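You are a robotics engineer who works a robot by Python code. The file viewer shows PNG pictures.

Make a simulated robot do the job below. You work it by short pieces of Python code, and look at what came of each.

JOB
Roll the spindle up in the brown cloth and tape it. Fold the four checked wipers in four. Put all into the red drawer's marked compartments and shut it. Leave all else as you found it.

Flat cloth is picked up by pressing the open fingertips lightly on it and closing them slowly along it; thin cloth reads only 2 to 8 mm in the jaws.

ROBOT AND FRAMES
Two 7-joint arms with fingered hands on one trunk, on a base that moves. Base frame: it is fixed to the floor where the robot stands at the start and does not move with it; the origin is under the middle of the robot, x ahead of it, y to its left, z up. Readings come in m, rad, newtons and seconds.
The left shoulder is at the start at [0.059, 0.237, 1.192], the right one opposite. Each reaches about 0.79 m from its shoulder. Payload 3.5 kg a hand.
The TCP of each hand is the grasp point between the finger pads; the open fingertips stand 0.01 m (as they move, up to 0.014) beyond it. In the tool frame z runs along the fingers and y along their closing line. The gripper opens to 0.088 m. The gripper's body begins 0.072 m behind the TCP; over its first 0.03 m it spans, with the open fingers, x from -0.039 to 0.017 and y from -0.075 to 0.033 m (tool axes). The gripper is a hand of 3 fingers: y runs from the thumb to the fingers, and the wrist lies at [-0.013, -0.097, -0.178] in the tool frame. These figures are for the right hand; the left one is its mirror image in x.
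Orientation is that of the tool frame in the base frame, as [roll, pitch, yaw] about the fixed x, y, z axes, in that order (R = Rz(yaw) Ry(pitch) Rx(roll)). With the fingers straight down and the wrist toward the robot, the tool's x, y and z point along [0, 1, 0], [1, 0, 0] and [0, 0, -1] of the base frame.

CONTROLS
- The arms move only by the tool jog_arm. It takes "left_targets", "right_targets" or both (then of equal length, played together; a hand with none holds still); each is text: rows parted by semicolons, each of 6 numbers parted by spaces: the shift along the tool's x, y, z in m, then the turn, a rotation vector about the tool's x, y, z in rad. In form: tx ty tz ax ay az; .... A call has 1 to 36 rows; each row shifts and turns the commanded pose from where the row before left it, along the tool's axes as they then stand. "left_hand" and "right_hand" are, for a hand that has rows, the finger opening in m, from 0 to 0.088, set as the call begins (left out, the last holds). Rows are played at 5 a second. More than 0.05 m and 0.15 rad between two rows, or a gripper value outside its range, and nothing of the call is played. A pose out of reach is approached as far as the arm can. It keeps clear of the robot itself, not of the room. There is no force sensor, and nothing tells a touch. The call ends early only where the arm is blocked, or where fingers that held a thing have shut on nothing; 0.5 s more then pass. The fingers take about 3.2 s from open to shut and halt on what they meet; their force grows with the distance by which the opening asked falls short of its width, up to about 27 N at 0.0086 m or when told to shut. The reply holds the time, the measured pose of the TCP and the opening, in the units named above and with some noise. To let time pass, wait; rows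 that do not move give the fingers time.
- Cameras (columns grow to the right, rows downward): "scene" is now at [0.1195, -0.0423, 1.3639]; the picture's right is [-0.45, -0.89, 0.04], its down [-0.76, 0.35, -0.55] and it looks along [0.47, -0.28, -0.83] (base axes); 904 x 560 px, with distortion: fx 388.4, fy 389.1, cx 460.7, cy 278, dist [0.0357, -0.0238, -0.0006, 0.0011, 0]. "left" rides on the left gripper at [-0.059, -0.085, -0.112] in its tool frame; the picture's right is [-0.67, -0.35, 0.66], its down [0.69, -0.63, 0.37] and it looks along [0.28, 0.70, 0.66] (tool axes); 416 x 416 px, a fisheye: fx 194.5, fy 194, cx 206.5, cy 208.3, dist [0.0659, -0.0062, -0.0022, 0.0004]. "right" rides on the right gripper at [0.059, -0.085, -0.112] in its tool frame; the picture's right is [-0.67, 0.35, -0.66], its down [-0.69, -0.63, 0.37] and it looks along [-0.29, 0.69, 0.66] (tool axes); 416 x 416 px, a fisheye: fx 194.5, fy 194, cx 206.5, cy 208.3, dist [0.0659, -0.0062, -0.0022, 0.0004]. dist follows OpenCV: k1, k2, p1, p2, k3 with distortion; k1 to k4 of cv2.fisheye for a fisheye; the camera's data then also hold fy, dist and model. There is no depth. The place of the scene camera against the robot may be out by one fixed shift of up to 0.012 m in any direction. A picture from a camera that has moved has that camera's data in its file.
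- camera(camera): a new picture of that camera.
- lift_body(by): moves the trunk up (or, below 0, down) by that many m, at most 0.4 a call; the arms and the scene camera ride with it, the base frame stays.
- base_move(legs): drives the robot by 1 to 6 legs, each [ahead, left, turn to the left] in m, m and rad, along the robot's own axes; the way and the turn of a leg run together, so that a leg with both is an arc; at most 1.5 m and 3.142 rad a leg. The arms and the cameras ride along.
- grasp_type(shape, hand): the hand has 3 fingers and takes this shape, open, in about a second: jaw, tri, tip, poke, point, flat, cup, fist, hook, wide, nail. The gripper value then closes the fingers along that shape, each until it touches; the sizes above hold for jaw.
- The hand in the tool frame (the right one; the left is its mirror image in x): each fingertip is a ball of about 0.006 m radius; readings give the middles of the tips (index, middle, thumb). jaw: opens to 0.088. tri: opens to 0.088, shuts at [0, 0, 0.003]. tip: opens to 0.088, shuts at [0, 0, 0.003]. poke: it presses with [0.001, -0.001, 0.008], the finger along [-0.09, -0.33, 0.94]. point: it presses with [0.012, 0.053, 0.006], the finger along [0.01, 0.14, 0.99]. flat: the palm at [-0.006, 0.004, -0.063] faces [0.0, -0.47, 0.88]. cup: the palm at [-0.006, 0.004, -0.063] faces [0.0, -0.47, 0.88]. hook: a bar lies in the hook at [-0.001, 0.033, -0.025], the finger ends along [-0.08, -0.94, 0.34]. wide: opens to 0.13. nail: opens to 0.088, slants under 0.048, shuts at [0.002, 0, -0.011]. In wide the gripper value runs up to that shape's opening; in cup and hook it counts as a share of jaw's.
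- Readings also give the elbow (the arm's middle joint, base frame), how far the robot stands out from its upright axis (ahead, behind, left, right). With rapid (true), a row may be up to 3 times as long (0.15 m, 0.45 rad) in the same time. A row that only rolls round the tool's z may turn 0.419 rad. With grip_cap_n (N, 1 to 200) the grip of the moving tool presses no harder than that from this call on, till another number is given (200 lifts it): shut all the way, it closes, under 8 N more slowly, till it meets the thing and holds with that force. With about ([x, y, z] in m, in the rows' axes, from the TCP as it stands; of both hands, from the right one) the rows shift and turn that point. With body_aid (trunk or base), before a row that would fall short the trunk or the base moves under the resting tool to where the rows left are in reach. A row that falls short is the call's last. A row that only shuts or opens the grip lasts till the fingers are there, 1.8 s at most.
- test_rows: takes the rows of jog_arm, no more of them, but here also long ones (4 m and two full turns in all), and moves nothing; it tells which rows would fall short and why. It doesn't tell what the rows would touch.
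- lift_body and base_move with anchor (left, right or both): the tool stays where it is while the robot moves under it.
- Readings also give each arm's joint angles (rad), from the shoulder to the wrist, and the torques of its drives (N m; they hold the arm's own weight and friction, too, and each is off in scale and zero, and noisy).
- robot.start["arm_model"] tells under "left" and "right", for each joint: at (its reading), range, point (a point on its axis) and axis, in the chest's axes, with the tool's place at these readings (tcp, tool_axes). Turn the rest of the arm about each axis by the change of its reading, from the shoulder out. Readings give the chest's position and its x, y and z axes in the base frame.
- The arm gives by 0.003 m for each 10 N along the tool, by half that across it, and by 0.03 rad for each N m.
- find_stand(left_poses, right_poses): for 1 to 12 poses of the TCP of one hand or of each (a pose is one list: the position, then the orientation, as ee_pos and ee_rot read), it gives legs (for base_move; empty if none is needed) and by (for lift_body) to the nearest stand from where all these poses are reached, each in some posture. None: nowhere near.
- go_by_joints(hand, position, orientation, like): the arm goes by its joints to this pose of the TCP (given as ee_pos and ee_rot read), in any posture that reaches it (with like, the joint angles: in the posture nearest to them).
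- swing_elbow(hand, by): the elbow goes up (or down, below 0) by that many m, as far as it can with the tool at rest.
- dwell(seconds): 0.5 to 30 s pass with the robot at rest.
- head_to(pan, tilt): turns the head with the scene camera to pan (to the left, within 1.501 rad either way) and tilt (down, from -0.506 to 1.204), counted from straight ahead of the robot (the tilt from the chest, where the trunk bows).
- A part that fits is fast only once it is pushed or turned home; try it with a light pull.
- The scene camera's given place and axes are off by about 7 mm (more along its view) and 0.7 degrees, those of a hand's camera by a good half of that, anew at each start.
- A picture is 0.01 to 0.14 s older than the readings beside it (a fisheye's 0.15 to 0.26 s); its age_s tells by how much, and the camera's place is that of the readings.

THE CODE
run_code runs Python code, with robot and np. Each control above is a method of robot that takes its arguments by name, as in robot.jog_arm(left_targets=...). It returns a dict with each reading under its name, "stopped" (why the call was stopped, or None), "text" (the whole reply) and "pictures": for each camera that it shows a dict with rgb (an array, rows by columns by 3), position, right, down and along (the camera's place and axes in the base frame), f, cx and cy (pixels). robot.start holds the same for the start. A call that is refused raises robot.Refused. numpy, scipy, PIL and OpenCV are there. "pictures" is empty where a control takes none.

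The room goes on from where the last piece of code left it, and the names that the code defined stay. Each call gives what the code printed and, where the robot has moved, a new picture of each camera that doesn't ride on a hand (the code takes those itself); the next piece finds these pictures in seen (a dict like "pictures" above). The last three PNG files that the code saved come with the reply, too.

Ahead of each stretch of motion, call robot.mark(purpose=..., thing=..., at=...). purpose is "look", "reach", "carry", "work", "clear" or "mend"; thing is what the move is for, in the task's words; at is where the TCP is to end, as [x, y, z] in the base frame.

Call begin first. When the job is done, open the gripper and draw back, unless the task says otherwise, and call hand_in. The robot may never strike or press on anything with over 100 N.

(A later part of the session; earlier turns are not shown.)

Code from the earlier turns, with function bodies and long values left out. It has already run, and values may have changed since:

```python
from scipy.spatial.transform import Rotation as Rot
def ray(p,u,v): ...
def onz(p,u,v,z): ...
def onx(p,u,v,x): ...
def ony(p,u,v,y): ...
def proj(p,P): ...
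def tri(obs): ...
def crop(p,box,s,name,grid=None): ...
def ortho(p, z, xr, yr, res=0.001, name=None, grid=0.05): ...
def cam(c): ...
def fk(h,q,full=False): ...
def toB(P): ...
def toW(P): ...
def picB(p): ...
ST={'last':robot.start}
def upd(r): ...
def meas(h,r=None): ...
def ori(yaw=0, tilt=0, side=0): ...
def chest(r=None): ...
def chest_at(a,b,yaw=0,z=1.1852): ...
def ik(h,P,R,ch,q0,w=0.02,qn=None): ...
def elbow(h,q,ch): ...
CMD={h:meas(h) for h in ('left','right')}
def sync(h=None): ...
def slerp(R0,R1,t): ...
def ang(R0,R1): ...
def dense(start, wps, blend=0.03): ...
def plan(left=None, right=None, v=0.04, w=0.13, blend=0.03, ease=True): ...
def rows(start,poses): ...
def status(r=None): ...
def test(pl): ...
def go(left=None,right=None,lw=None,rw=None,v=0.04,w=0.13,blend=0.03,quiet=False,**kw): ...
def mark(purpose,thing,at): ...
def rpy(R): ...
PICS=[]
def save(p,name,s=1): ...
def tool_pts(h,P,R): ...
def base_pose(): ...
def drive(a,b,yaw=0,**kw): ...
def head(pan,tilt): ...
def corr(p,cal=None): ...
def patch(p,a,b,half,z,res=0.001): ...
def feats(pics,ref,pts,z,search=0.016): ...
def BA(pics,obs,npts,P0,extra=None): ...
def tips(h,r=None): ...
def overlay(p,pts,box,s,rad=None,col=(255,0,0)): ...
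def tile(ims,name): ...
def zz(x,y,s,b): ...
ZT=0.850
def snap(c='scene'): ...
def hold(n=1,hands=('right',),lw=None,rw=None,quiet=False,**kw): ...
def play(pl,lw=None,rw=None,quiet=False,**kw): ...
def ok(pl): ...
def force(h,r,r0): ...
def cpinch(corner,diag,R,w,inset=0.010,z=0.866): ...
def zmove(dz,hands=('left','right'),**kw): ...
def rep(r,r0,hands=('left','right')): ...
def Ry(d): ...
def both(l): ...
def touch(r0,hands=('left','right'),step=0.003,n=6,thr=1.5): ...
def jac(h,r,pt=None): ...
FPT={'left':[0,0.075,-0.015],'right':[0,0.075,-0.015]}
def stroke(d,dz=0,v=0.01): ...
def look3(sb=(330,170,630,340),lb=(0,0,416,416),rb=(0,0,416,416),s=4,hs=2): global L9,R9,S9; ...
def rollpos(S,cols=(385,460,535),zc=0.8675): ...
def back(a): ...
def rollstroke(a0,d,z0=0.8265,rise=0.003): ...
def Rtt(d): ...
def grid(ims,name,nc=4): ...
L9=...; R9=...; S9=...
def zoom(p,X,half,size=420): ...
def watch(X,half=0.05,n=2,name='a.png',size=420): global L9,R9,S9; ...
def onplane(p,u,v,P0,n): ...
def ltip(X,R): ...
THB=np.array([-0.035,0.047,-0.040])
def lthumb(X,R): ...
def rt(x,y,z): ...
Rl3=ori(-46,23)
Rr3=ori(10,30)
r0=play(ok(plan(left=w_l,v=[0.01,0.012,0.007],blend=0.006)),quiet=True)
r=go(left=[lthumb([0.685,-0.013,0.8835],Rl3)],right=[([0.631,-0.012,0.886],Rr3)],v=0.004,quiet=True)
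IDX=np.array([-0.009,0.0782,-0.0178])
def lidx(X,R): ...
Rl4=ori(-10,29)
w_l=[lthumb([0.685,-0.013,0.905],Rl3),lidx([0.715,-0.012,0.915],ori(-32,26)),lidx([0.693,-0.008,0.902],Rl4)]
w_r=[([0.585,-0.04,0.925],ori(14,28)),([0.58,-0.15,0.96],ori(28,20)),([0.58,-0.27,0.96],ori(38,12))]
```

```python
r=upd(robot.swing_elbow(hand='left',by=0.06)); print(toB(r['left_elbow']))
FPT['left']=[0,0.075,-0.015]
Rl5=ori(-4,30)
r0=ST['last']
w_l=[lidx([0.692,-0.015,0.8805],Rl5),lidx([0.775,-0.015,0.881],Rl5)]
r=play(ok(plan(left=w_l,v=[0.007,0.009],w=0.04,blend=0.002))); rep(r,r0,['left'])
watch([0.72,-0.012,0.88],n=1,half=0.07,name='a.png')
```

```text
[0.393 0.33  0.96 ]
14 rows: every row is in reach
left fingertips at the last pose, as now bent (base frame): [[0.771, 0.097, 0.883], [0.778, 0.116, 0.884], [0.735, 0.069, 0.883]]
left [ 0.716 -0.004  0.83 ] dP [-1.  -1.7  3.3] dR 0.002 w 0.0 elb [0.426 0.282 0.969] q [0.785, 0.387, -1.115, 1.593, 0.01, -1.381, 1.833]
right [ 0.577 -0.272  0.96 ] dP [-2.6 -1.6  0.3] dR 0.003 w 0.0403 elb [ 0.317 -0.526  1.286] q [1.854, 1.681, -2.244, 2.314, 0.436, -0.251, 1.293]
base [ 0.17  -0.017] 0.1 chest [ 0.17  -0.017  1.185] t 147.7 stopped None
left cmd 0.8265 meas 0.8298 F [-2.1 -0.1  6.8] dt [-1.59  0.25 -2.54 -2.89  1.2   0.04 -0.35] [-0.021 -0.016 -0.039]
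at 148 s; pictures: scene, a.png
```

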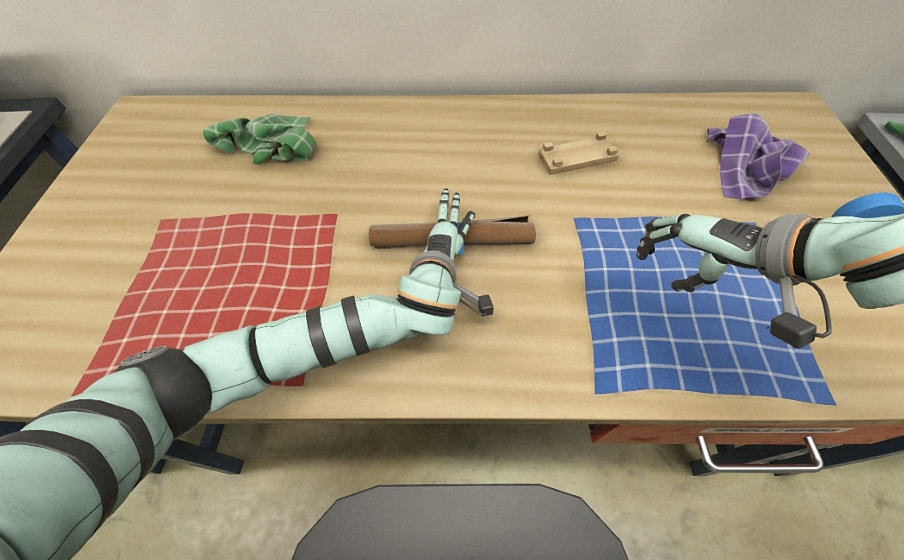

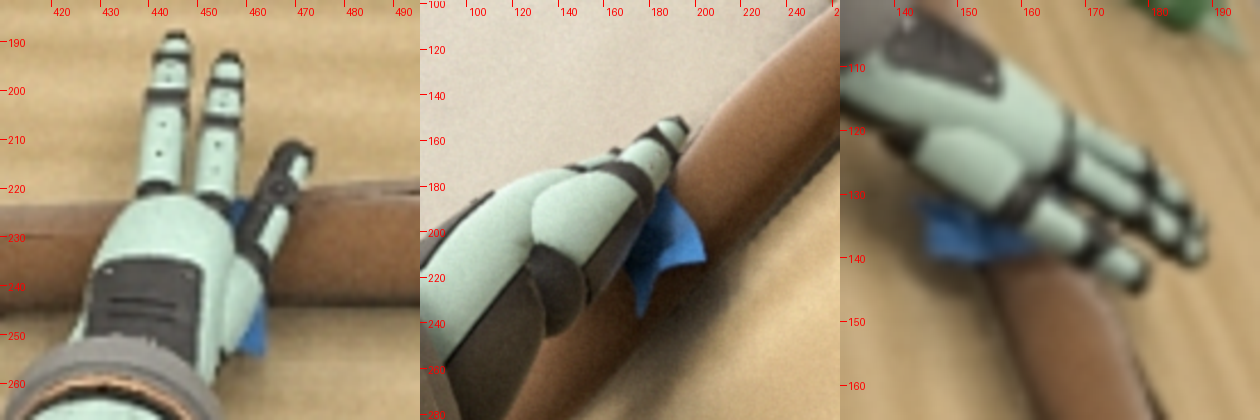

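```python
w_l=[lidx([0.815,-0.015,0.883],Rl5)]
r=play(ok(plan(left=w_l,v=0.009)),quiet=True); rep(r,r0,['left'])
w_l=[lidx([0.815,-0.015,0.895],Rl5),lidx([0.812,-0.015,0.912],Rl5),lidx([0.748,-0.018,0.906],Rl5)]
r0=play(ok(plan(left=w_l,v=[0.006,0.015,0.025],blend=0.006)))
watch([0.74,-0.012,0.88],n=1,half=0.07,name='a.png')
ortho(S9,0.868,(0.64,0.84),(-0.2,0.2),0.0004,'c.png',0.02)
```

```text
6 rows: every row is in reach
left fingertips at the last pose, as now bent (base frame): [[0.81, 0.103, 0.886], [0.818, 0.122, 0.886], [0.774, 0.076, 0.885]]
left cmd 0.8285 meas 0.8312 F [-4.5 -0.5  5.8] dt [ 0.09  0.08 -1.84 -3.11  0.88 -0.24 -0.29] [-0.021 -0.016 -0.038]
7 rows: every row is in reach
left fingertips at the last pose, as now bent (base frame): [[0.744, 0.09, 0.91], [0.752, 0.109, 0.909], [0.708, 0.066, 0.909]]
left [ 0.69  -0.006  0.851] dP [-0.4 -0.9 -0.3] dR 0.009 w 0.0 elb [0.418 0.29  0.964] q [0.752, 0.401, -1.1, 1.742, 0.065, -1.52, 1.813]
right [ 0.578 -0.272  0.96 ] dP [-2.  -1.5  0.2] dR 0.003 w 0.0403 elb [ 0.317 -0.526  1.286] q [1.854, 1.682, -2.243, 2.316, 0.435, -0.253, 1.295]
base [ 0.17  -0.017] 0.1 chest [ 0.171 -0.017  1.185] t 155.8 stopped None
at 156 s; pictures: scene, a.png, c.png
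```

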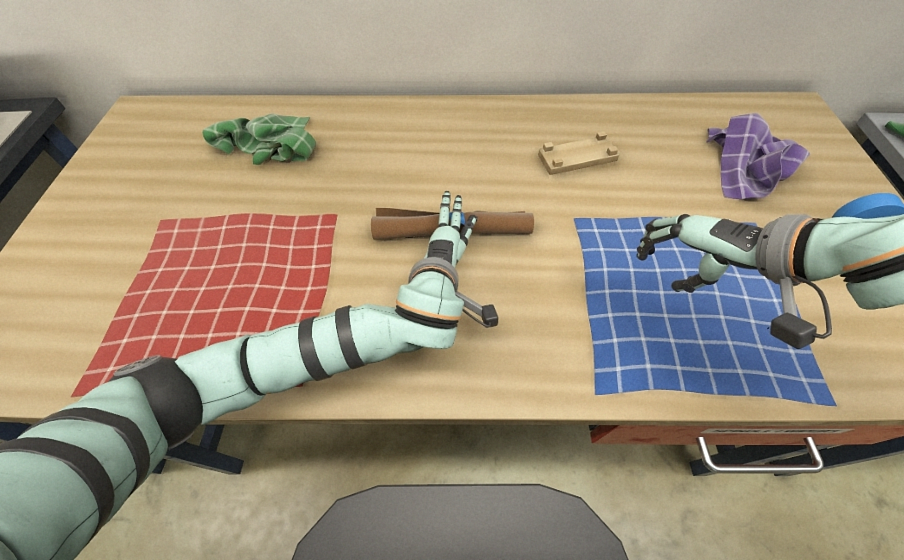

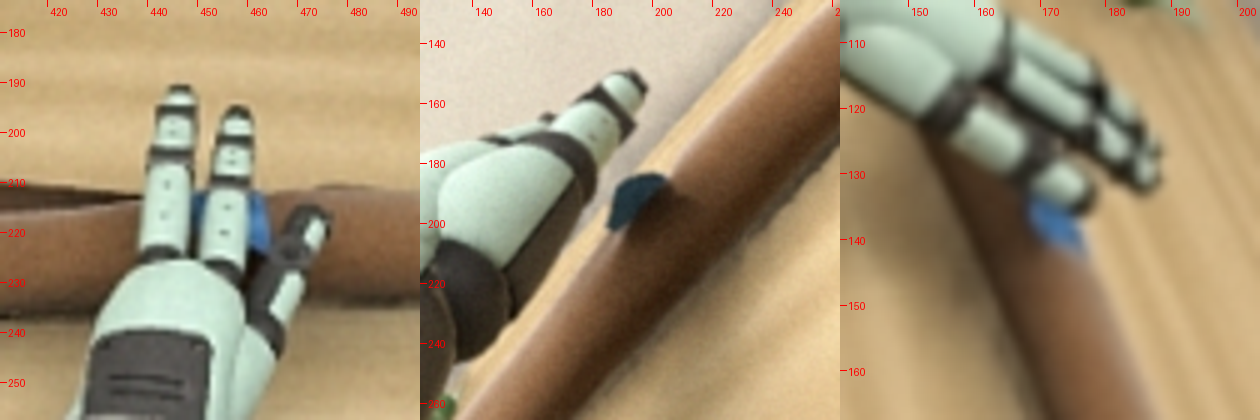

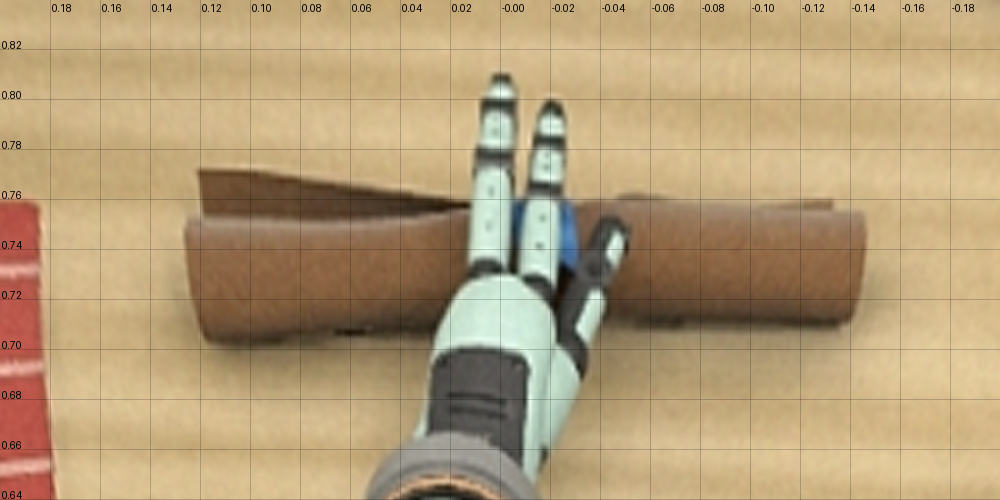

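```python
w_l=[lidx([0.737,-0.020,0.881],Rl5),lidx([0.80,-0.020,0.8815],Rl5),lidx([0.862,-0.020,0.884],Rl5)]
r=play(ok(plan(left=w_l,v=[0.008,0.010,0.012],blend=0.002))); rep(r,r0,['left'])
watch([0.79,-0.012,0.88],n=1,half=0.09,name='a.png')
ortho(S9,0.868,(0.68,0.88),(-0.2,0.2),0.0004,'c.png',0.02)
```

```text
16 rows: every row is in reach
left fingertips at the last pose, as now bent (base frame): [[0.857, 0.105, 0.886], [0.864, 0.123, 0.887], [0.821, 0.077, 0.886]]
left [ 0.803 -0.007  0.831] dP [-0.6 -0.6  1.3] dR 0.006 w 0.0 elb [0.467 0.244 1.007] q [0.981, 0.307, -1.127, 1.203, 0.033, -1.103, 1.794]
right [ 0.578 -0.272  0.96 ] dP [-2.5 -1.7  0.3] dR 0.005 w 0.0403 elb [ 0.317 -0.526  1.286] q [1.85, 1.681, -2.241, 2.316, 0.433, -0.253, 1.297]
base [ 0.17  -0.017] -0.0 chest [ 0.171 -0.018  1.185] t 159.5 stopped None
left cmd 0.8295 meas 0.8308 F [-5.6 -0.3  3.7] dt [ 0.48  2.01 -0.96 -2.2   0.38 -0.16 -0.13] [-0.021 -0.016 -0.039]
at 160 s; pictures: scene, a.png, c.png
```

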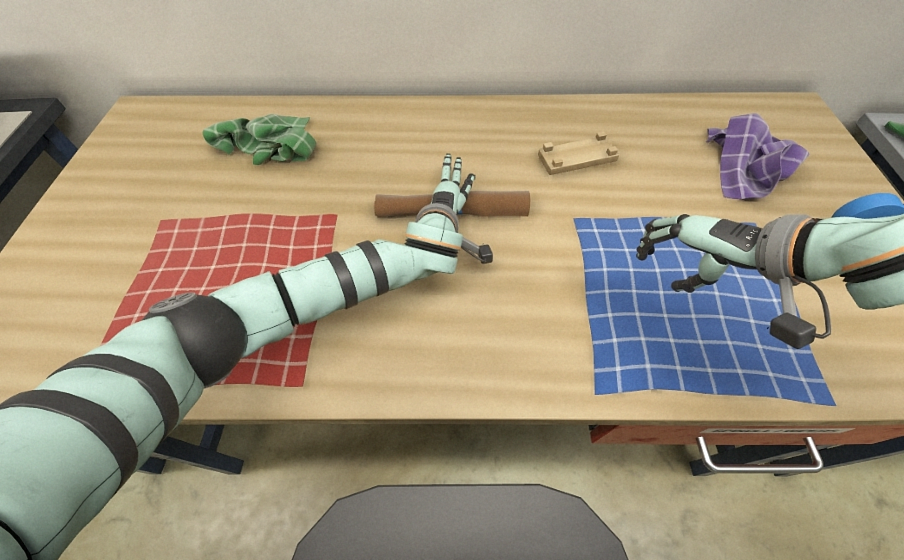

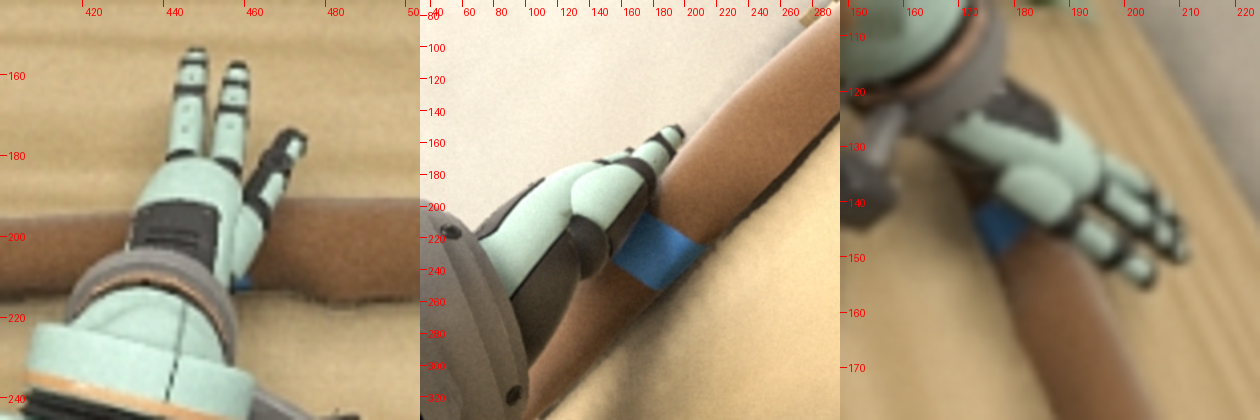

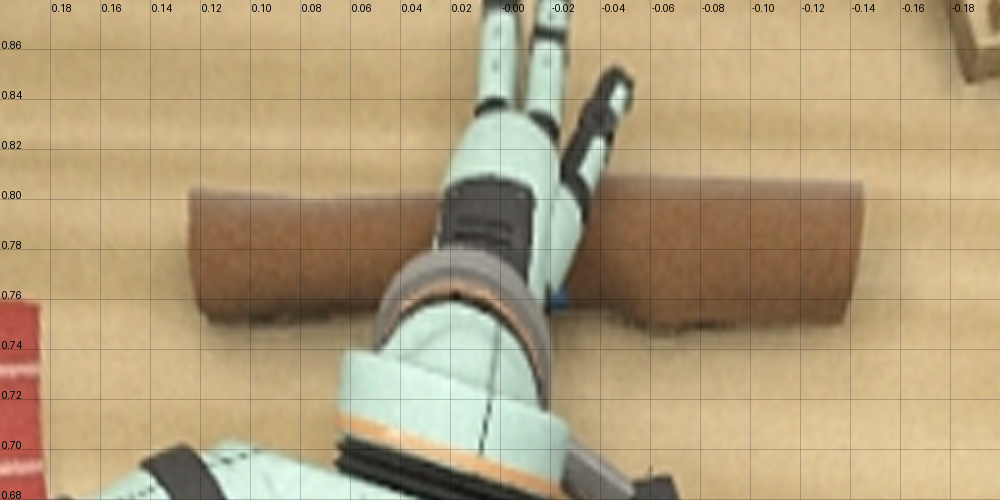

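```python
mark('clear','spindle',[0.70,0.10,0.95])
Pl,Rl=CMD['left']
w_l=[(Pl+[0,0,0.012],Rl),(Pl+[-0.003,0,0.05],Rl),(np.array([0.69,0.10,0.95]),ori(-75,5))]
Pr,Rr=CMD['right']
w_r=[(Pr+[0.005,0.005,0],Rr),(Pr+[0.03,0.03,0],ori(45,10)),(np.array([0.69,-0.135,0.96]),ori(75,5))]
play(ok(plan(left=w_l,right=w_r,v=[0.006,0.025,0.04],blend=0.008)))
upd(robot.grasp_type(shape='jaw',hand='left'))
S9=snap(); crop(S9,(350,160,560,250),6,'a.png',10); R9=snap('right');L9=snap('left')
tile([zoom(L9,np.array([0.785,-0.01,0.868]),0.16,600),zoom(R9,np.array([0.785,-0.01,0.868]),0.16,600)],'b.png')
mark('reach','blue wiper',[0.74,-0.485,0.86])
drive(0.155,-0.365,0)
S9=snap(); ortho(S9,ZT,(0.40,0.85),(-0.65,-0.1),0.0005,'c.png',0.02)
```

```text
15 rows: every row is in reach
left fingertips at the last pose, as now bent (base frame): [[0.691, 0.122, 0.978], [0.711, 0.122, 0.973], [0.654, 0.145, 0.993]]
right fingertips at the last pose, as now bent (base frame): [[0.699, -0.009, 0.959], [0.713, -0.011, 0.96], [0.698, -0.062, 0.956]]
left [0.69 0.1  0.95] dP [ 0.4 -0.  -0.2] dR 0.004 w 0.0 elb [0.472 0.401 1.207] q [1.477, 1.054, -1.525, 1.627, 2.304, -0.74, -0.55]
right [ 0.689 -0.136  0.96 ] dP [-1.3 -1.4 -0.4] dR 0.005 w 0.0403 elb [ 0.486 -0.356  1.324] q [2.051, 0.864, -2.4, 1.616, 0.182, 0.527, 1.272]
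base [ 0.17  -0.017] 0.1 chest [ 0.173 -0.016  1.185] t 163.9 stopped None
left [ 0.673 -0.252  0.95 ] dP [0. 0. 0.] dR 0.000 w 0.086 elb [0.457 0.052 1.207] q [1.477, 1.056, -1.525, 1.628, 2.304, -0.74, -0.55]
right [ 0.671 -0.489  0.96 ] dP [0. 0. 0.] dR 0.000 w 0.0403 elb [ 0.466 -0.707  1.324] q [2.053, 0.864, -2.4, 1.614, 0.182, 0.529, 1.274]
base [ 0.152 -0.366] -0.4 chest [ 0.155 -0.365  1.185] t 167.9 stopped None
at 168 s; pictures: scene, a.png, b.png, c.png
```

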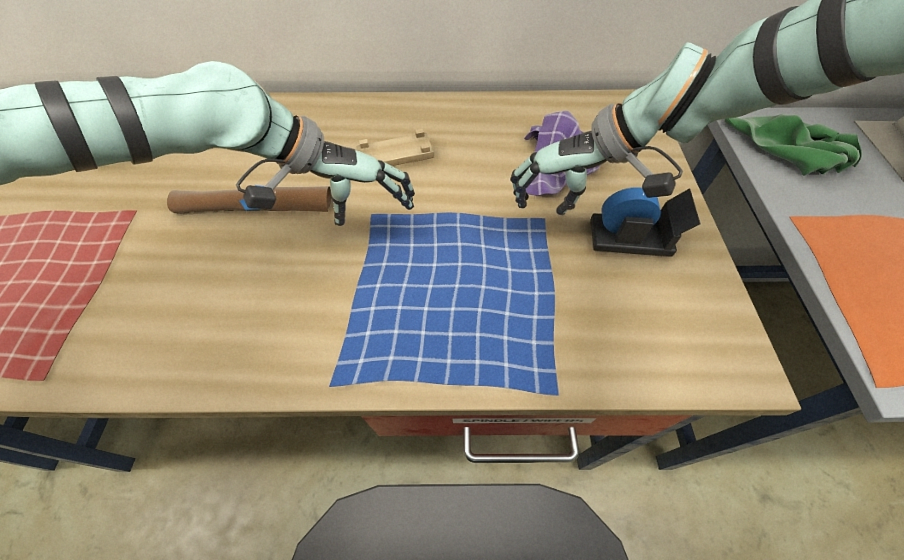

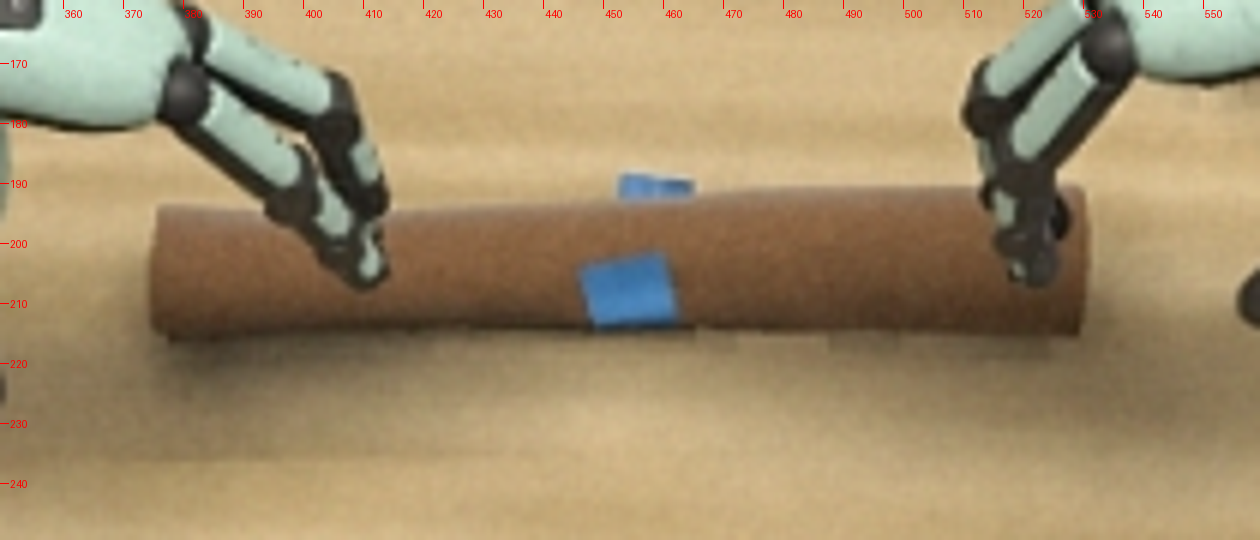

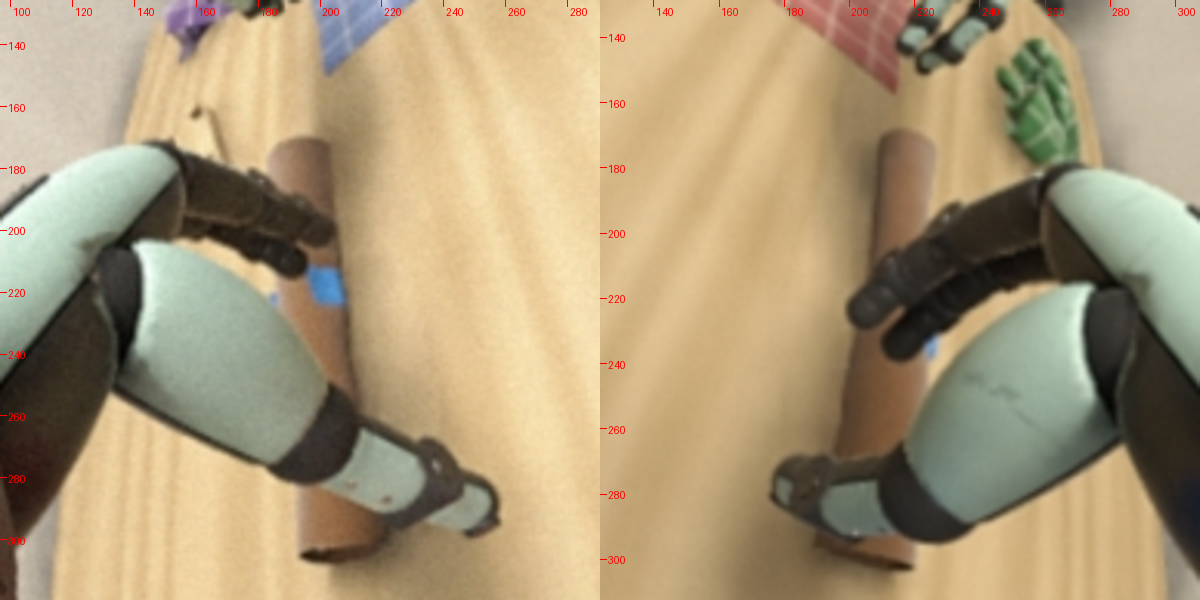

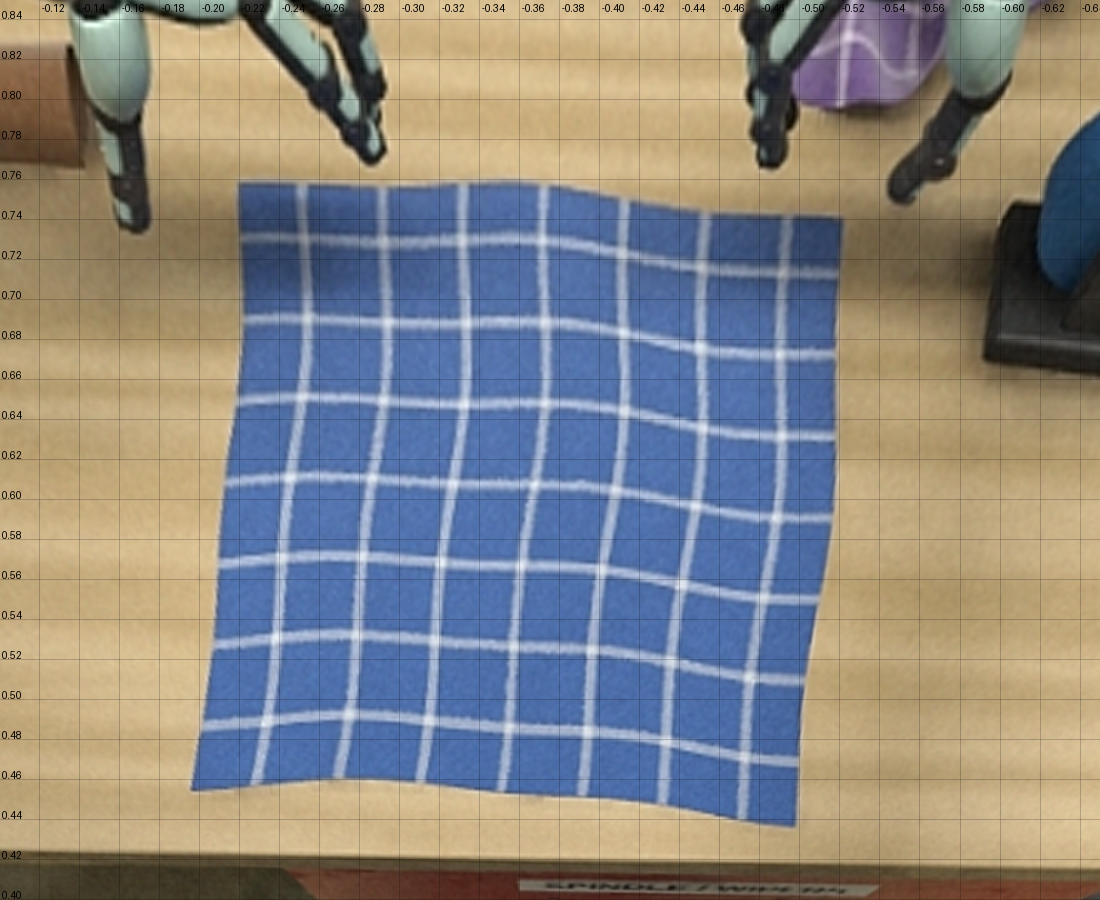

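```python
Sp=corr([p for p in PICS if p['cam']=='scene'][-2])
print(tri([(Sp,452.7,188.5),(L9,183,222)]),tri([(Sp,465,189.5),(R9,226,231.5)]),tri([(Sp,459,189),(L9,183.5,221),(R9,225.5,234)]))
for z in (0.85,0.86,0.87,0.88): print(z,onz(Sp,459,189,z),onz(L9,183.5,221,z),onz(R9,225.5,234,z))
print('front end',onz(Sp,446,204,0.88),tri([(Sp,446,204),(L9,196,224)]))
Rn=snap('right');Ln=snap('left')
tile([zoom(Rn,np.array([0.80,-0.01,0.868]),0.08,500),zoom(S9,np.array([0.80,-0.01,0.868]),0.08,500),zoom(R9,np.array([0.80,-0.015,0.868]),0.04,500)],'a.png')
```

```text
(array([ 0.795, -0.011,  0.886]), [0.0011, 0.0011]) (array([ 0.795, -0.032,  0.884]), [0.0007, 0.0007]) (array([ 0.806, -0.024,  0.873]), [0.0031, 0.0016, 0.0022])
0.85 [ 0.832 -0.021  0.85 ] [ 0.831 -0.051  0.85 ] [ 0.828 -0.005  0.85 ]
0.86 [ 0.822 -0.021  0.86 ] [ 0.82 -0.04  0.86] [ 0.818 -0.015  0.86 ]
0.87 [ 0.812 -0.021  0.87 ] [ 0.809 -0.029  0.87 ] [ 0.807 -0.024  0.87 ]
0.88 [ 0.801 -0.021  0.88 ] [ 0.799 -0.018  0.88 ] [ 0.797 -0.034  0.88 ]
front end [0.767 0.001 0.88 ] (array([0.773, 0.001, 0.876]), [0.0014, 0.0014])
at 168 s; pictures: a.png
```

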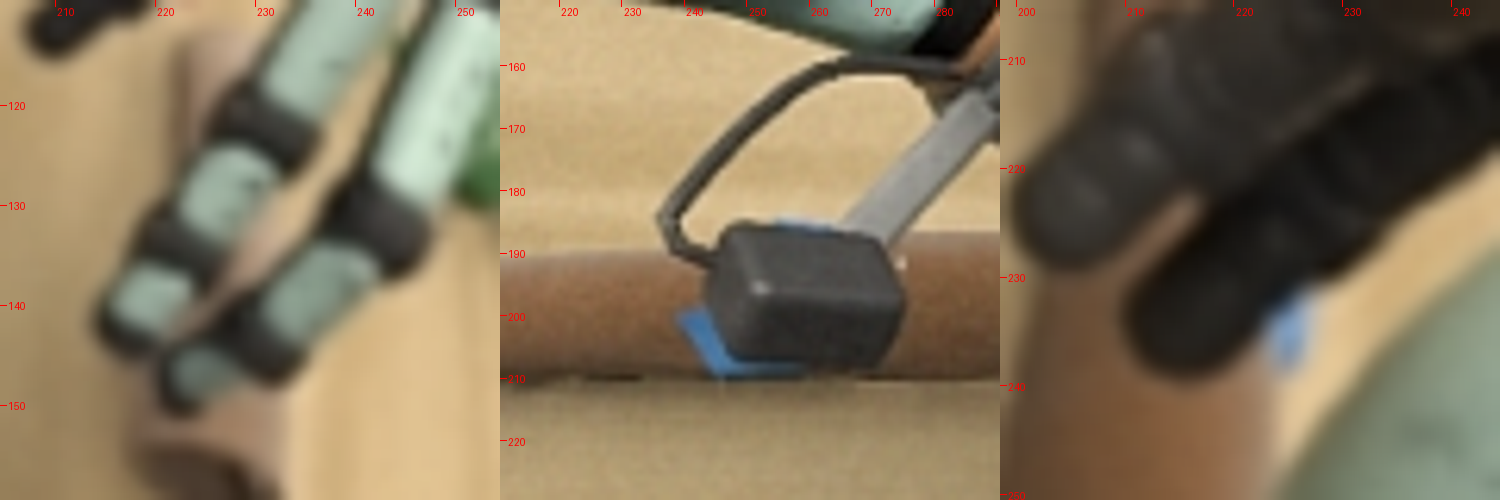

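```python
def unit(v): v=np.array(v,float); return v/np.linalg.norm(v)
def v3(p,z=0): return np.array([p[0],p[1],z],float)
def yawof(d): return np.degrees(np.arctan2(d[1],d[0]))
def Rz(d): return Rot.from_euler('z',d,degrees=True).as_matrix()
FPT={'left':[0,0,0],'right':[0,0,0]}
def pinch_plan(spec,w,zc=0.8578):
    # spec: hand -> (TCP xy, yaw, tilt)
    return {h:(v3(p,zc),ori(yaw,t),yaw,t) for h,(p,yaw,t) in spec.items()}
def do_pinch(pp,w,drift=0.009,cap=12,via=None,dt=0.3,v=0.035,pics=True):
    wp={h:(via[h] if via else [])+[(P+[0,0,0.04],R),(P+[0,0,0.008],R)] for h,(P,R,_,_) in pp.items()}
    n=len(next(iter(wp.values())))
    kw={('lw' if h=='left' else 'rw'):w for h in pp}
    r0=play(ok(plan(**wp,v=[v]*(n-1)+[0.012],blend=0.02)),quiet=True,grip_cap_n=cap,**kw)
    need=max(abs(r0[h+'_width']-w) for h in pp)
    if need>0.004: r0=hold(int(need/0.0055)+1,hands=list(pp),quiet=True)
    # take out the standing offset between commanded and measured height
    off={h:meas(h)[0]-CMD[h][0] for h in pp}
    for h in pp: CMD[h]=(CMD[h][0]+off[h],CMD[h][1])
    r=go(**{h:[(P,R)] for h,(P,R,_,_) in pp.items()},v=0.005,quiet=True); rep(r,r0,list(pp))
    N=int(w/0.0055)+2
    pl={}
    for h,(P,R,yaw,t) in pp.items():
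        d=drift[h] if isinstance(drift,dict) else drift
        pl[h]=[(P+ori(yaw,0)[:,1]*d*min(1,i/(N-2)),ori(yaw,t+np.sign(t)*dt*i)) for i in range(N)]
    r=play(pl,**{k:0.0 for k in kw}); rep(r,r0,list(pp))
    for h in pp: print(h,r[h+'_fingertips'])
    return r
def edge_pinch(cL,cR,w=0.032,e=0.016,inset=0.008,skew=5):
    # far corners; closing lines along the far edge, thumbs outside
    u=unit(v3(cR)-v3(cL)); n=np.array([u[1],-u[0],0])   # n: from the far edge into the cloth
    sp={}
    for h,c,d,s in (('left',cL,u,1),('right',cR,-u,-1)):
        yaw=yawof(d)+s*skew; y=ori(yaw,0)[:,1]
        sp[h]=(v3(c)+d*(inset+w/2+0.0065)+n*e,yaw,3)
    return pinch_plan(sp,w)
BL=dict(FL=(0.758,-0.220),FR=(0.741,-0.521),NR=(0.437,-0.498),NL=(0.455,-0.196))
pp=edge_pinch(BL['FL'],BL['FR']); print({h:(p[0],p[2]) for h,p in pp.items()})
def seepinch(half=0.06,name='a.png',size=400):
    global S9,L9,R9
    S9=snap();L9=snap('left');R9=snap('right')
    Pl,Pr=meas('left')[0],meas('right')[0]
    grid([zoom(S9,Pl,half,size),zoom(L9,Pl,half,size),zoom(R9,Pl,half,size),zoom(S9,Pr,half,size),zoom(R9,Pr,half,size),zoom(L9,Pr,half,size)],name,3)
do_pinch(pp,0.032,v=0.02)
seepinch()
```

```text
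{'left': (array([ 0.74 , -0.25 ,  0.858]), np.float64(-88.23254011374587)), 'right': (array([ 0.727, -0.49 ,  0.858]), np.float64(81.76745988625413))}
8 rows: every row is in reach
left fingertips at the last pose, as now bent (base frame): [[0.772, -0.19, 0.866], [0.786, -0.188, 0.866], [0.76, -0.091, 0.862]]
right fingertips at the last pose, as now bent (base frame): [[0.784, -0.353, 0.864], [0.798, -0.353, 0.865], [0.79, -0.406, 0.863]]
left cmd 0.8578 meas 0.8610 F [0.4 1.1 5.5] dt [-2.16 -1.87 -1.87 -0.34 -0.31 -0.24  0.04] [0.004 0.004 0.002]
right cmd 0.8578 meas 0.8614 F [-0.6 -1.   7.3] dt [-3.13 -2.05 -1.62  0.83 -0.39 -0.31 -0.05] [0.003 0.003 0.003]
left [ 0.741 -0.258  0.861] dP [-0.   0.3  2.8] dR 0.005 w 0.0 elb [ 0.49  -0.039  1.107] q [1.257, 0.628, -1.232, 0.881, 2.471, -1.208, -0.995]
right [ 0.729 -0.48   0.859] dP [0.5 0.5 1.4] dR 0.005 w 0.0 elb [ 0.504 -0.673  1.198] q [1.646, 0.635, -2.175, 1.03, -0.134, 0.826, 1.206]
base [ 0.152 -0.366] -0.4 chest [ 0.155 -0.364  1.184] t 175.0 stopped None
left cmd 0.8578 meas 0.8606 F [-0.2  1.5  4.2] dt [-1.82 -0.91 -1.16  0.32 -0.24 -0.04 -0.01] [0.003 0.003 0.003]
right cmd 0.8578 meas 0.8592 F [-0.2 -1.1  3. ] dt [-1.65 -0.5  -0.33  0.58 -0.08 -0.11 -0.04] [ 0.003 -0.001  0.001]
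left [[-0.0051, 0.0025, 0.0028], [0.007, -0.0027, 0.0034], [-0.0004, -0.002, 0.0025]]
right [[0.0028, -0.0001, 0.0027], [-0.0082, -0.009, -0.0014], [-0.0031, 0.0025, 0.0013]]
at 175 s; pictures: scene, a.png
```

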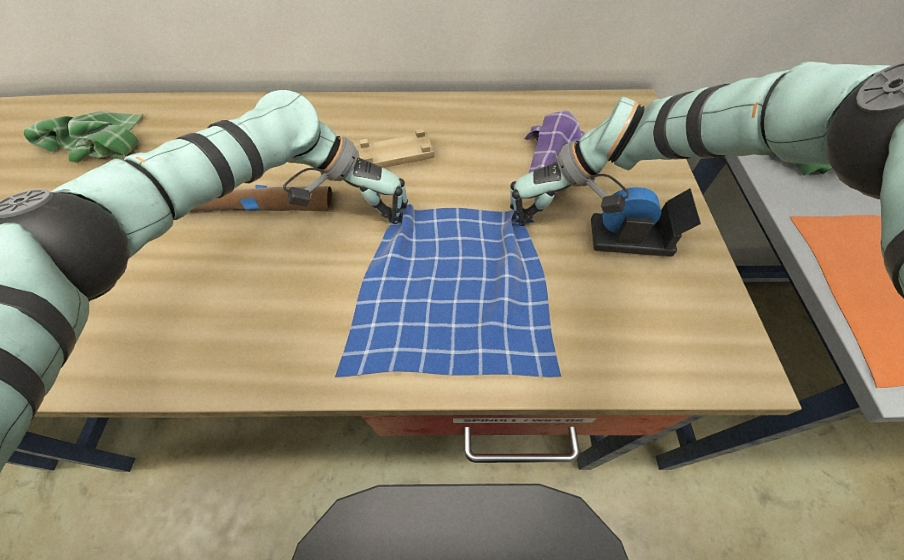

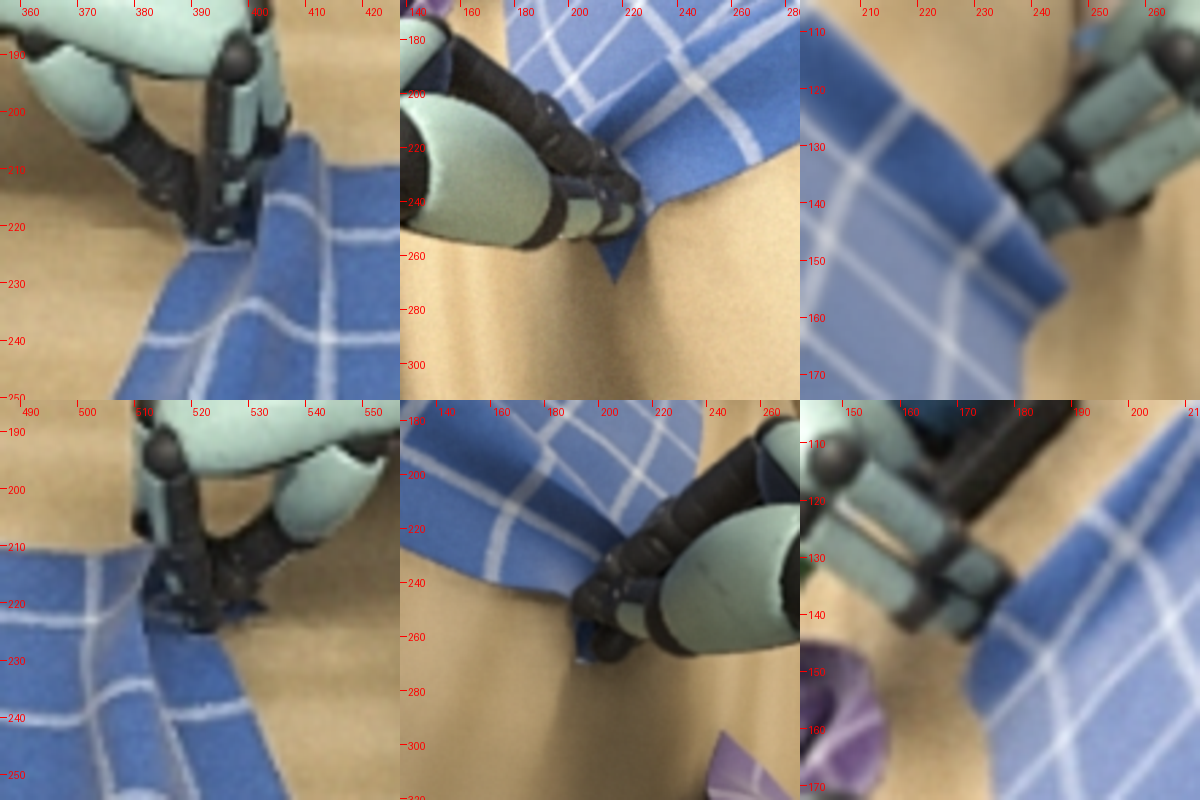

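```python
mark('work','blue wiper',[0.47,-0.47,0.87])
go(**{h:[(CMD[h][0]+[-0.004,0,0.025],CMD[h][1])] for h in ('left','right')},v=0.008)
seepinch()
ortho(S9,ZT,(0.40,0.85),(-0.65,-0.1),0.0005,'c.png',0.02)
```

```text
left [ 0.736 -0.258  0.883] dP [-0.3  0.2  0.4] dR 0.005 w 0.0 elb [ 0.489 -0.025  1.12 ] q [1.278, 0.688, -1.232, 0.986, 2.457, -1.203, -0.925]
right [ 0.724 -0.48   0.882] dP [ 0.3  1.2 -0.9] dR 0.005 w 0.0 elb [ 0.501 -0.68   1.221] q [1.709, 0.682, -2.185, 1.121, -0.134, 0.799, 1.241]
base [ 0.152 -0.366] -0.4 chest [ 0.156 -0.364  1.184] t 176.6 stopped None
at 177 s; pictures: scene, a.png, c.png
```

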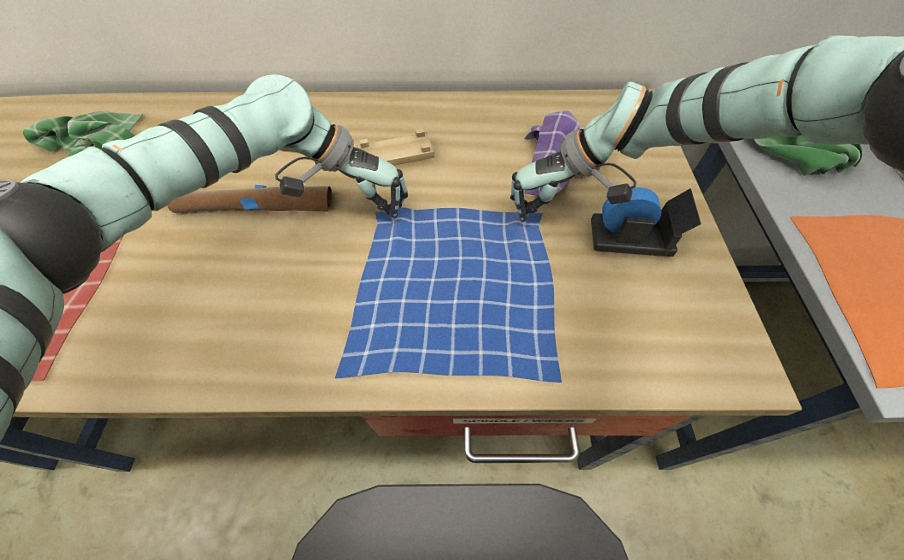

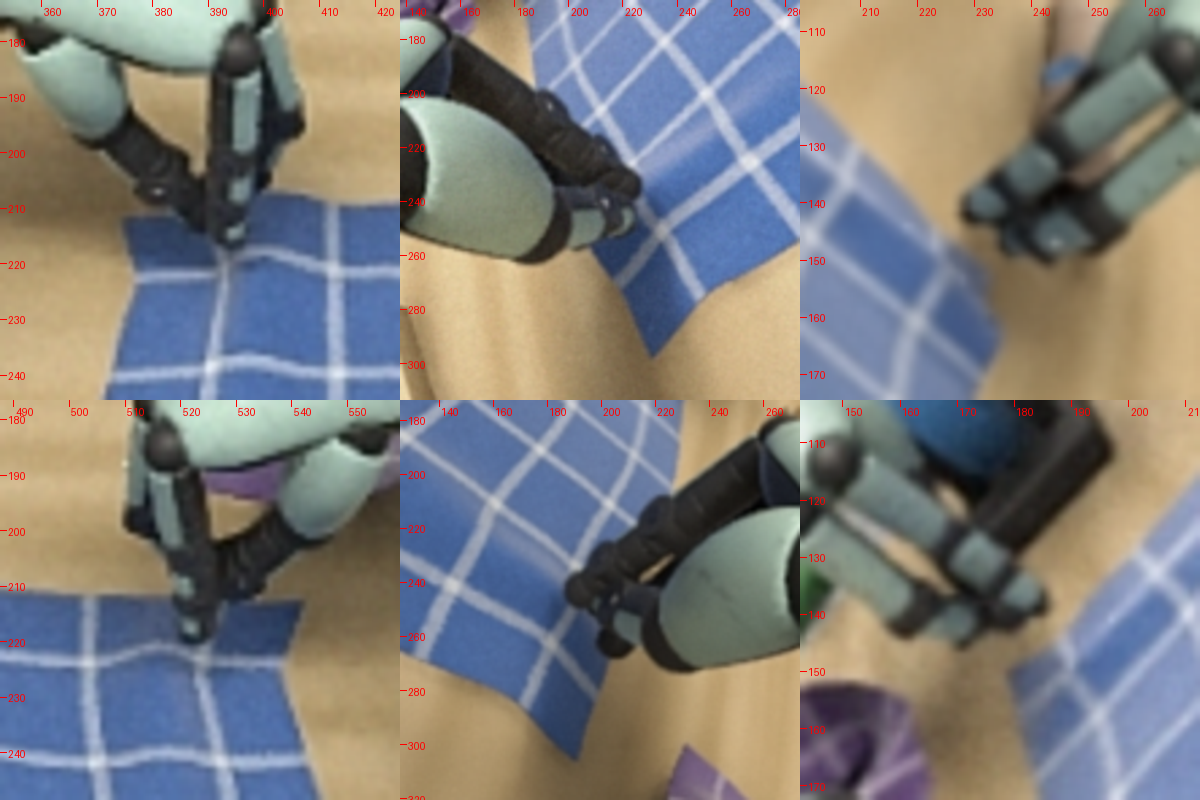

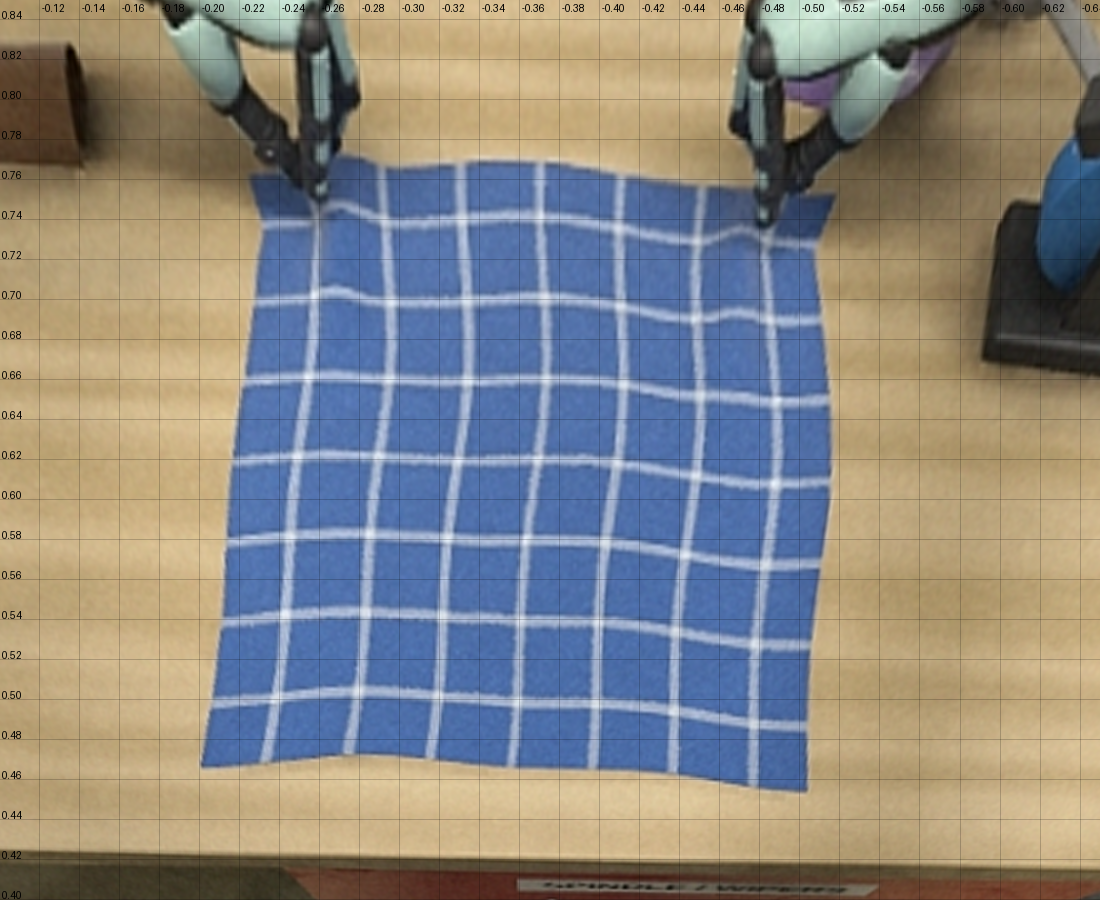

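```python
def do_pinch(pp,w,drift=0.009,cap=12,via=None,dt=0.1,v=0.035,hover=0.04):
    wp={h:(via[h] if via else [])+([(P+[0,0,hover],R)] if hover else [])+[(P+[0,0,0.009],R)] for h,(P,R,_,_) in pp.items()}
    n=len(next(iter(wp.values())))
    kw={('lw' if h=='left' else 'rw'):w for h in pp}
    r0=play(ok(plan(**wp,v=[v]*(n-1)+[0.012 if n>1 else v],blend=0.02)),quiet=True,grip_cap_n=cap,**kw)
    need=max(abs(r0[h+'_width']-w) for h in pp)
    if need>0.004: r0=hold(1,hands=list(pp),quiet=True,**kw)
    off={h:meas(h)[0]-CMD[h][0] for h in pp}
    for h in pp: CMD[h]=(CMD[h][0]+off[h],CMD[h][1])
    r=go(**{h:[(P,R)] for h,(P,R,_,_) in pp.items()},v=0.005,quiet=True); rep(r,r0,list(pp))
    N=int(w/0.0055)+2
    pl={}
    for h,(P,R,yaw,t) in pp.items():
        d=drift[h] if isinstance(drift,dict) else drift
        pl[h]=[(P+ori(yaw,0)[:,1]*d*min(1,i/(N-2)),ori(yaw,t+np.sign(t)*dt*i)) for i in range(N)]
    r=play(pl,**{k:0.0 for k in kw}); rep(r,r0,list(pp))
    for h in pp: print(h,r[h+'_fingertips'])
    return r
def edge_pinch(cL,cR,w=0.05,e=0.017,inset=0.008,skew=5,tilt=0.8,zc=0.857):
    u=unit(v3(cR)-v3(cL)); n=np.array([u[1],-u[0],0])
    sp={}
    for h,c,d,s in (('left',cL,u,1),('right',cR,-u,-1)):
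        yaw=yawof(d)+s*skew
        sp[h]=(v3(c)+d*(inset+w/2+0.0065)+n*e,yaw,tilt)
    return pinch_plan(sp,w,zc)
mark('mend','blue wiper',[0.74,-0.46,0.86])
pp=edge_pinch((0.764,-0.226),(0.752,-0.515))
do_pinch(pp,0.05,drift=0.018,v=0.002,hover=0)
seepinch()
```

```text
12 rows: every row is in reach
left fingertips at the last pose, as now bent (base frame): [[0.771, -0.16, 0.862], [0.786, -0.154, 0.863], [0.775, -0.152, 0.864]]
right fingertips at the last pose, as now bent (base frame): [[0.791, -0.362, 0.862], [0.806, -0.371, 0.867], [0.798, -0.36, 0.867]]
left cmd 0.8570 meas 0.8599 F [1.1 0.6 5.8] dt [-2.8  -1.92 -2.01 -0.52 -0.28 -0.39  0.01] [0.003 0.003 0.002]
right cmd 0.8570 meas 0.8604 F [1.6 1.  6.1] dt [-3.57 -1.07 -2.07  1.31 -0.56 -0.02  0.02] [0.004 0.003 0.003]
left [ 0.746 -0.283  0.86 ] dP [-0.2 -0.1  3.1] dR 0.002 w 0.0014 elb [ 0.498 -0.065  1.11 ] q [1.297, 0.546, -1.246, 0.819, 2.409, -1.208, -0.927]
right [ 0.738 -0.458  0.86 ] dP [-0.5 -0.9  3.2] dR 0.006 w 0.007 elb [ 0.51  -0.642  1.196] q [1.672, 0.534, -2.213, 0.934, -0.168, 0.852, 1.285]
base [ 0.152 -0.366] -0.4 chest [ 0.155 -0.364  1.184] t 185.9 stopped None
left cmd 0.8570 meas 0.8601 F [0.3 2.4 6.9] dt [-3.07 -2.03 -1.89  0.35 -0.25 -0.15  0.01] [0.003 0.001 0.002]
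right cmd 0.8570 meas 0.8602 F [ 0.2 -1.2  5. ] dt [-1.94 -1.04 -0.78  1.44 -0.24 -0.13  0.01] [0.003 0.003 0.   ]
left [[-0.004, 0.0008, 0.0027], [0.0092, 0.0084, 0.0013], [0.0013, -0.0078, 0.0021]]
right [[0.0047, 0.0085, 0.0028], [-0.0097, 0.0172, 0.0025], [-0.0017, -0.0016, 0.0001]]
at 186 s; pictures: scene, a.png
```

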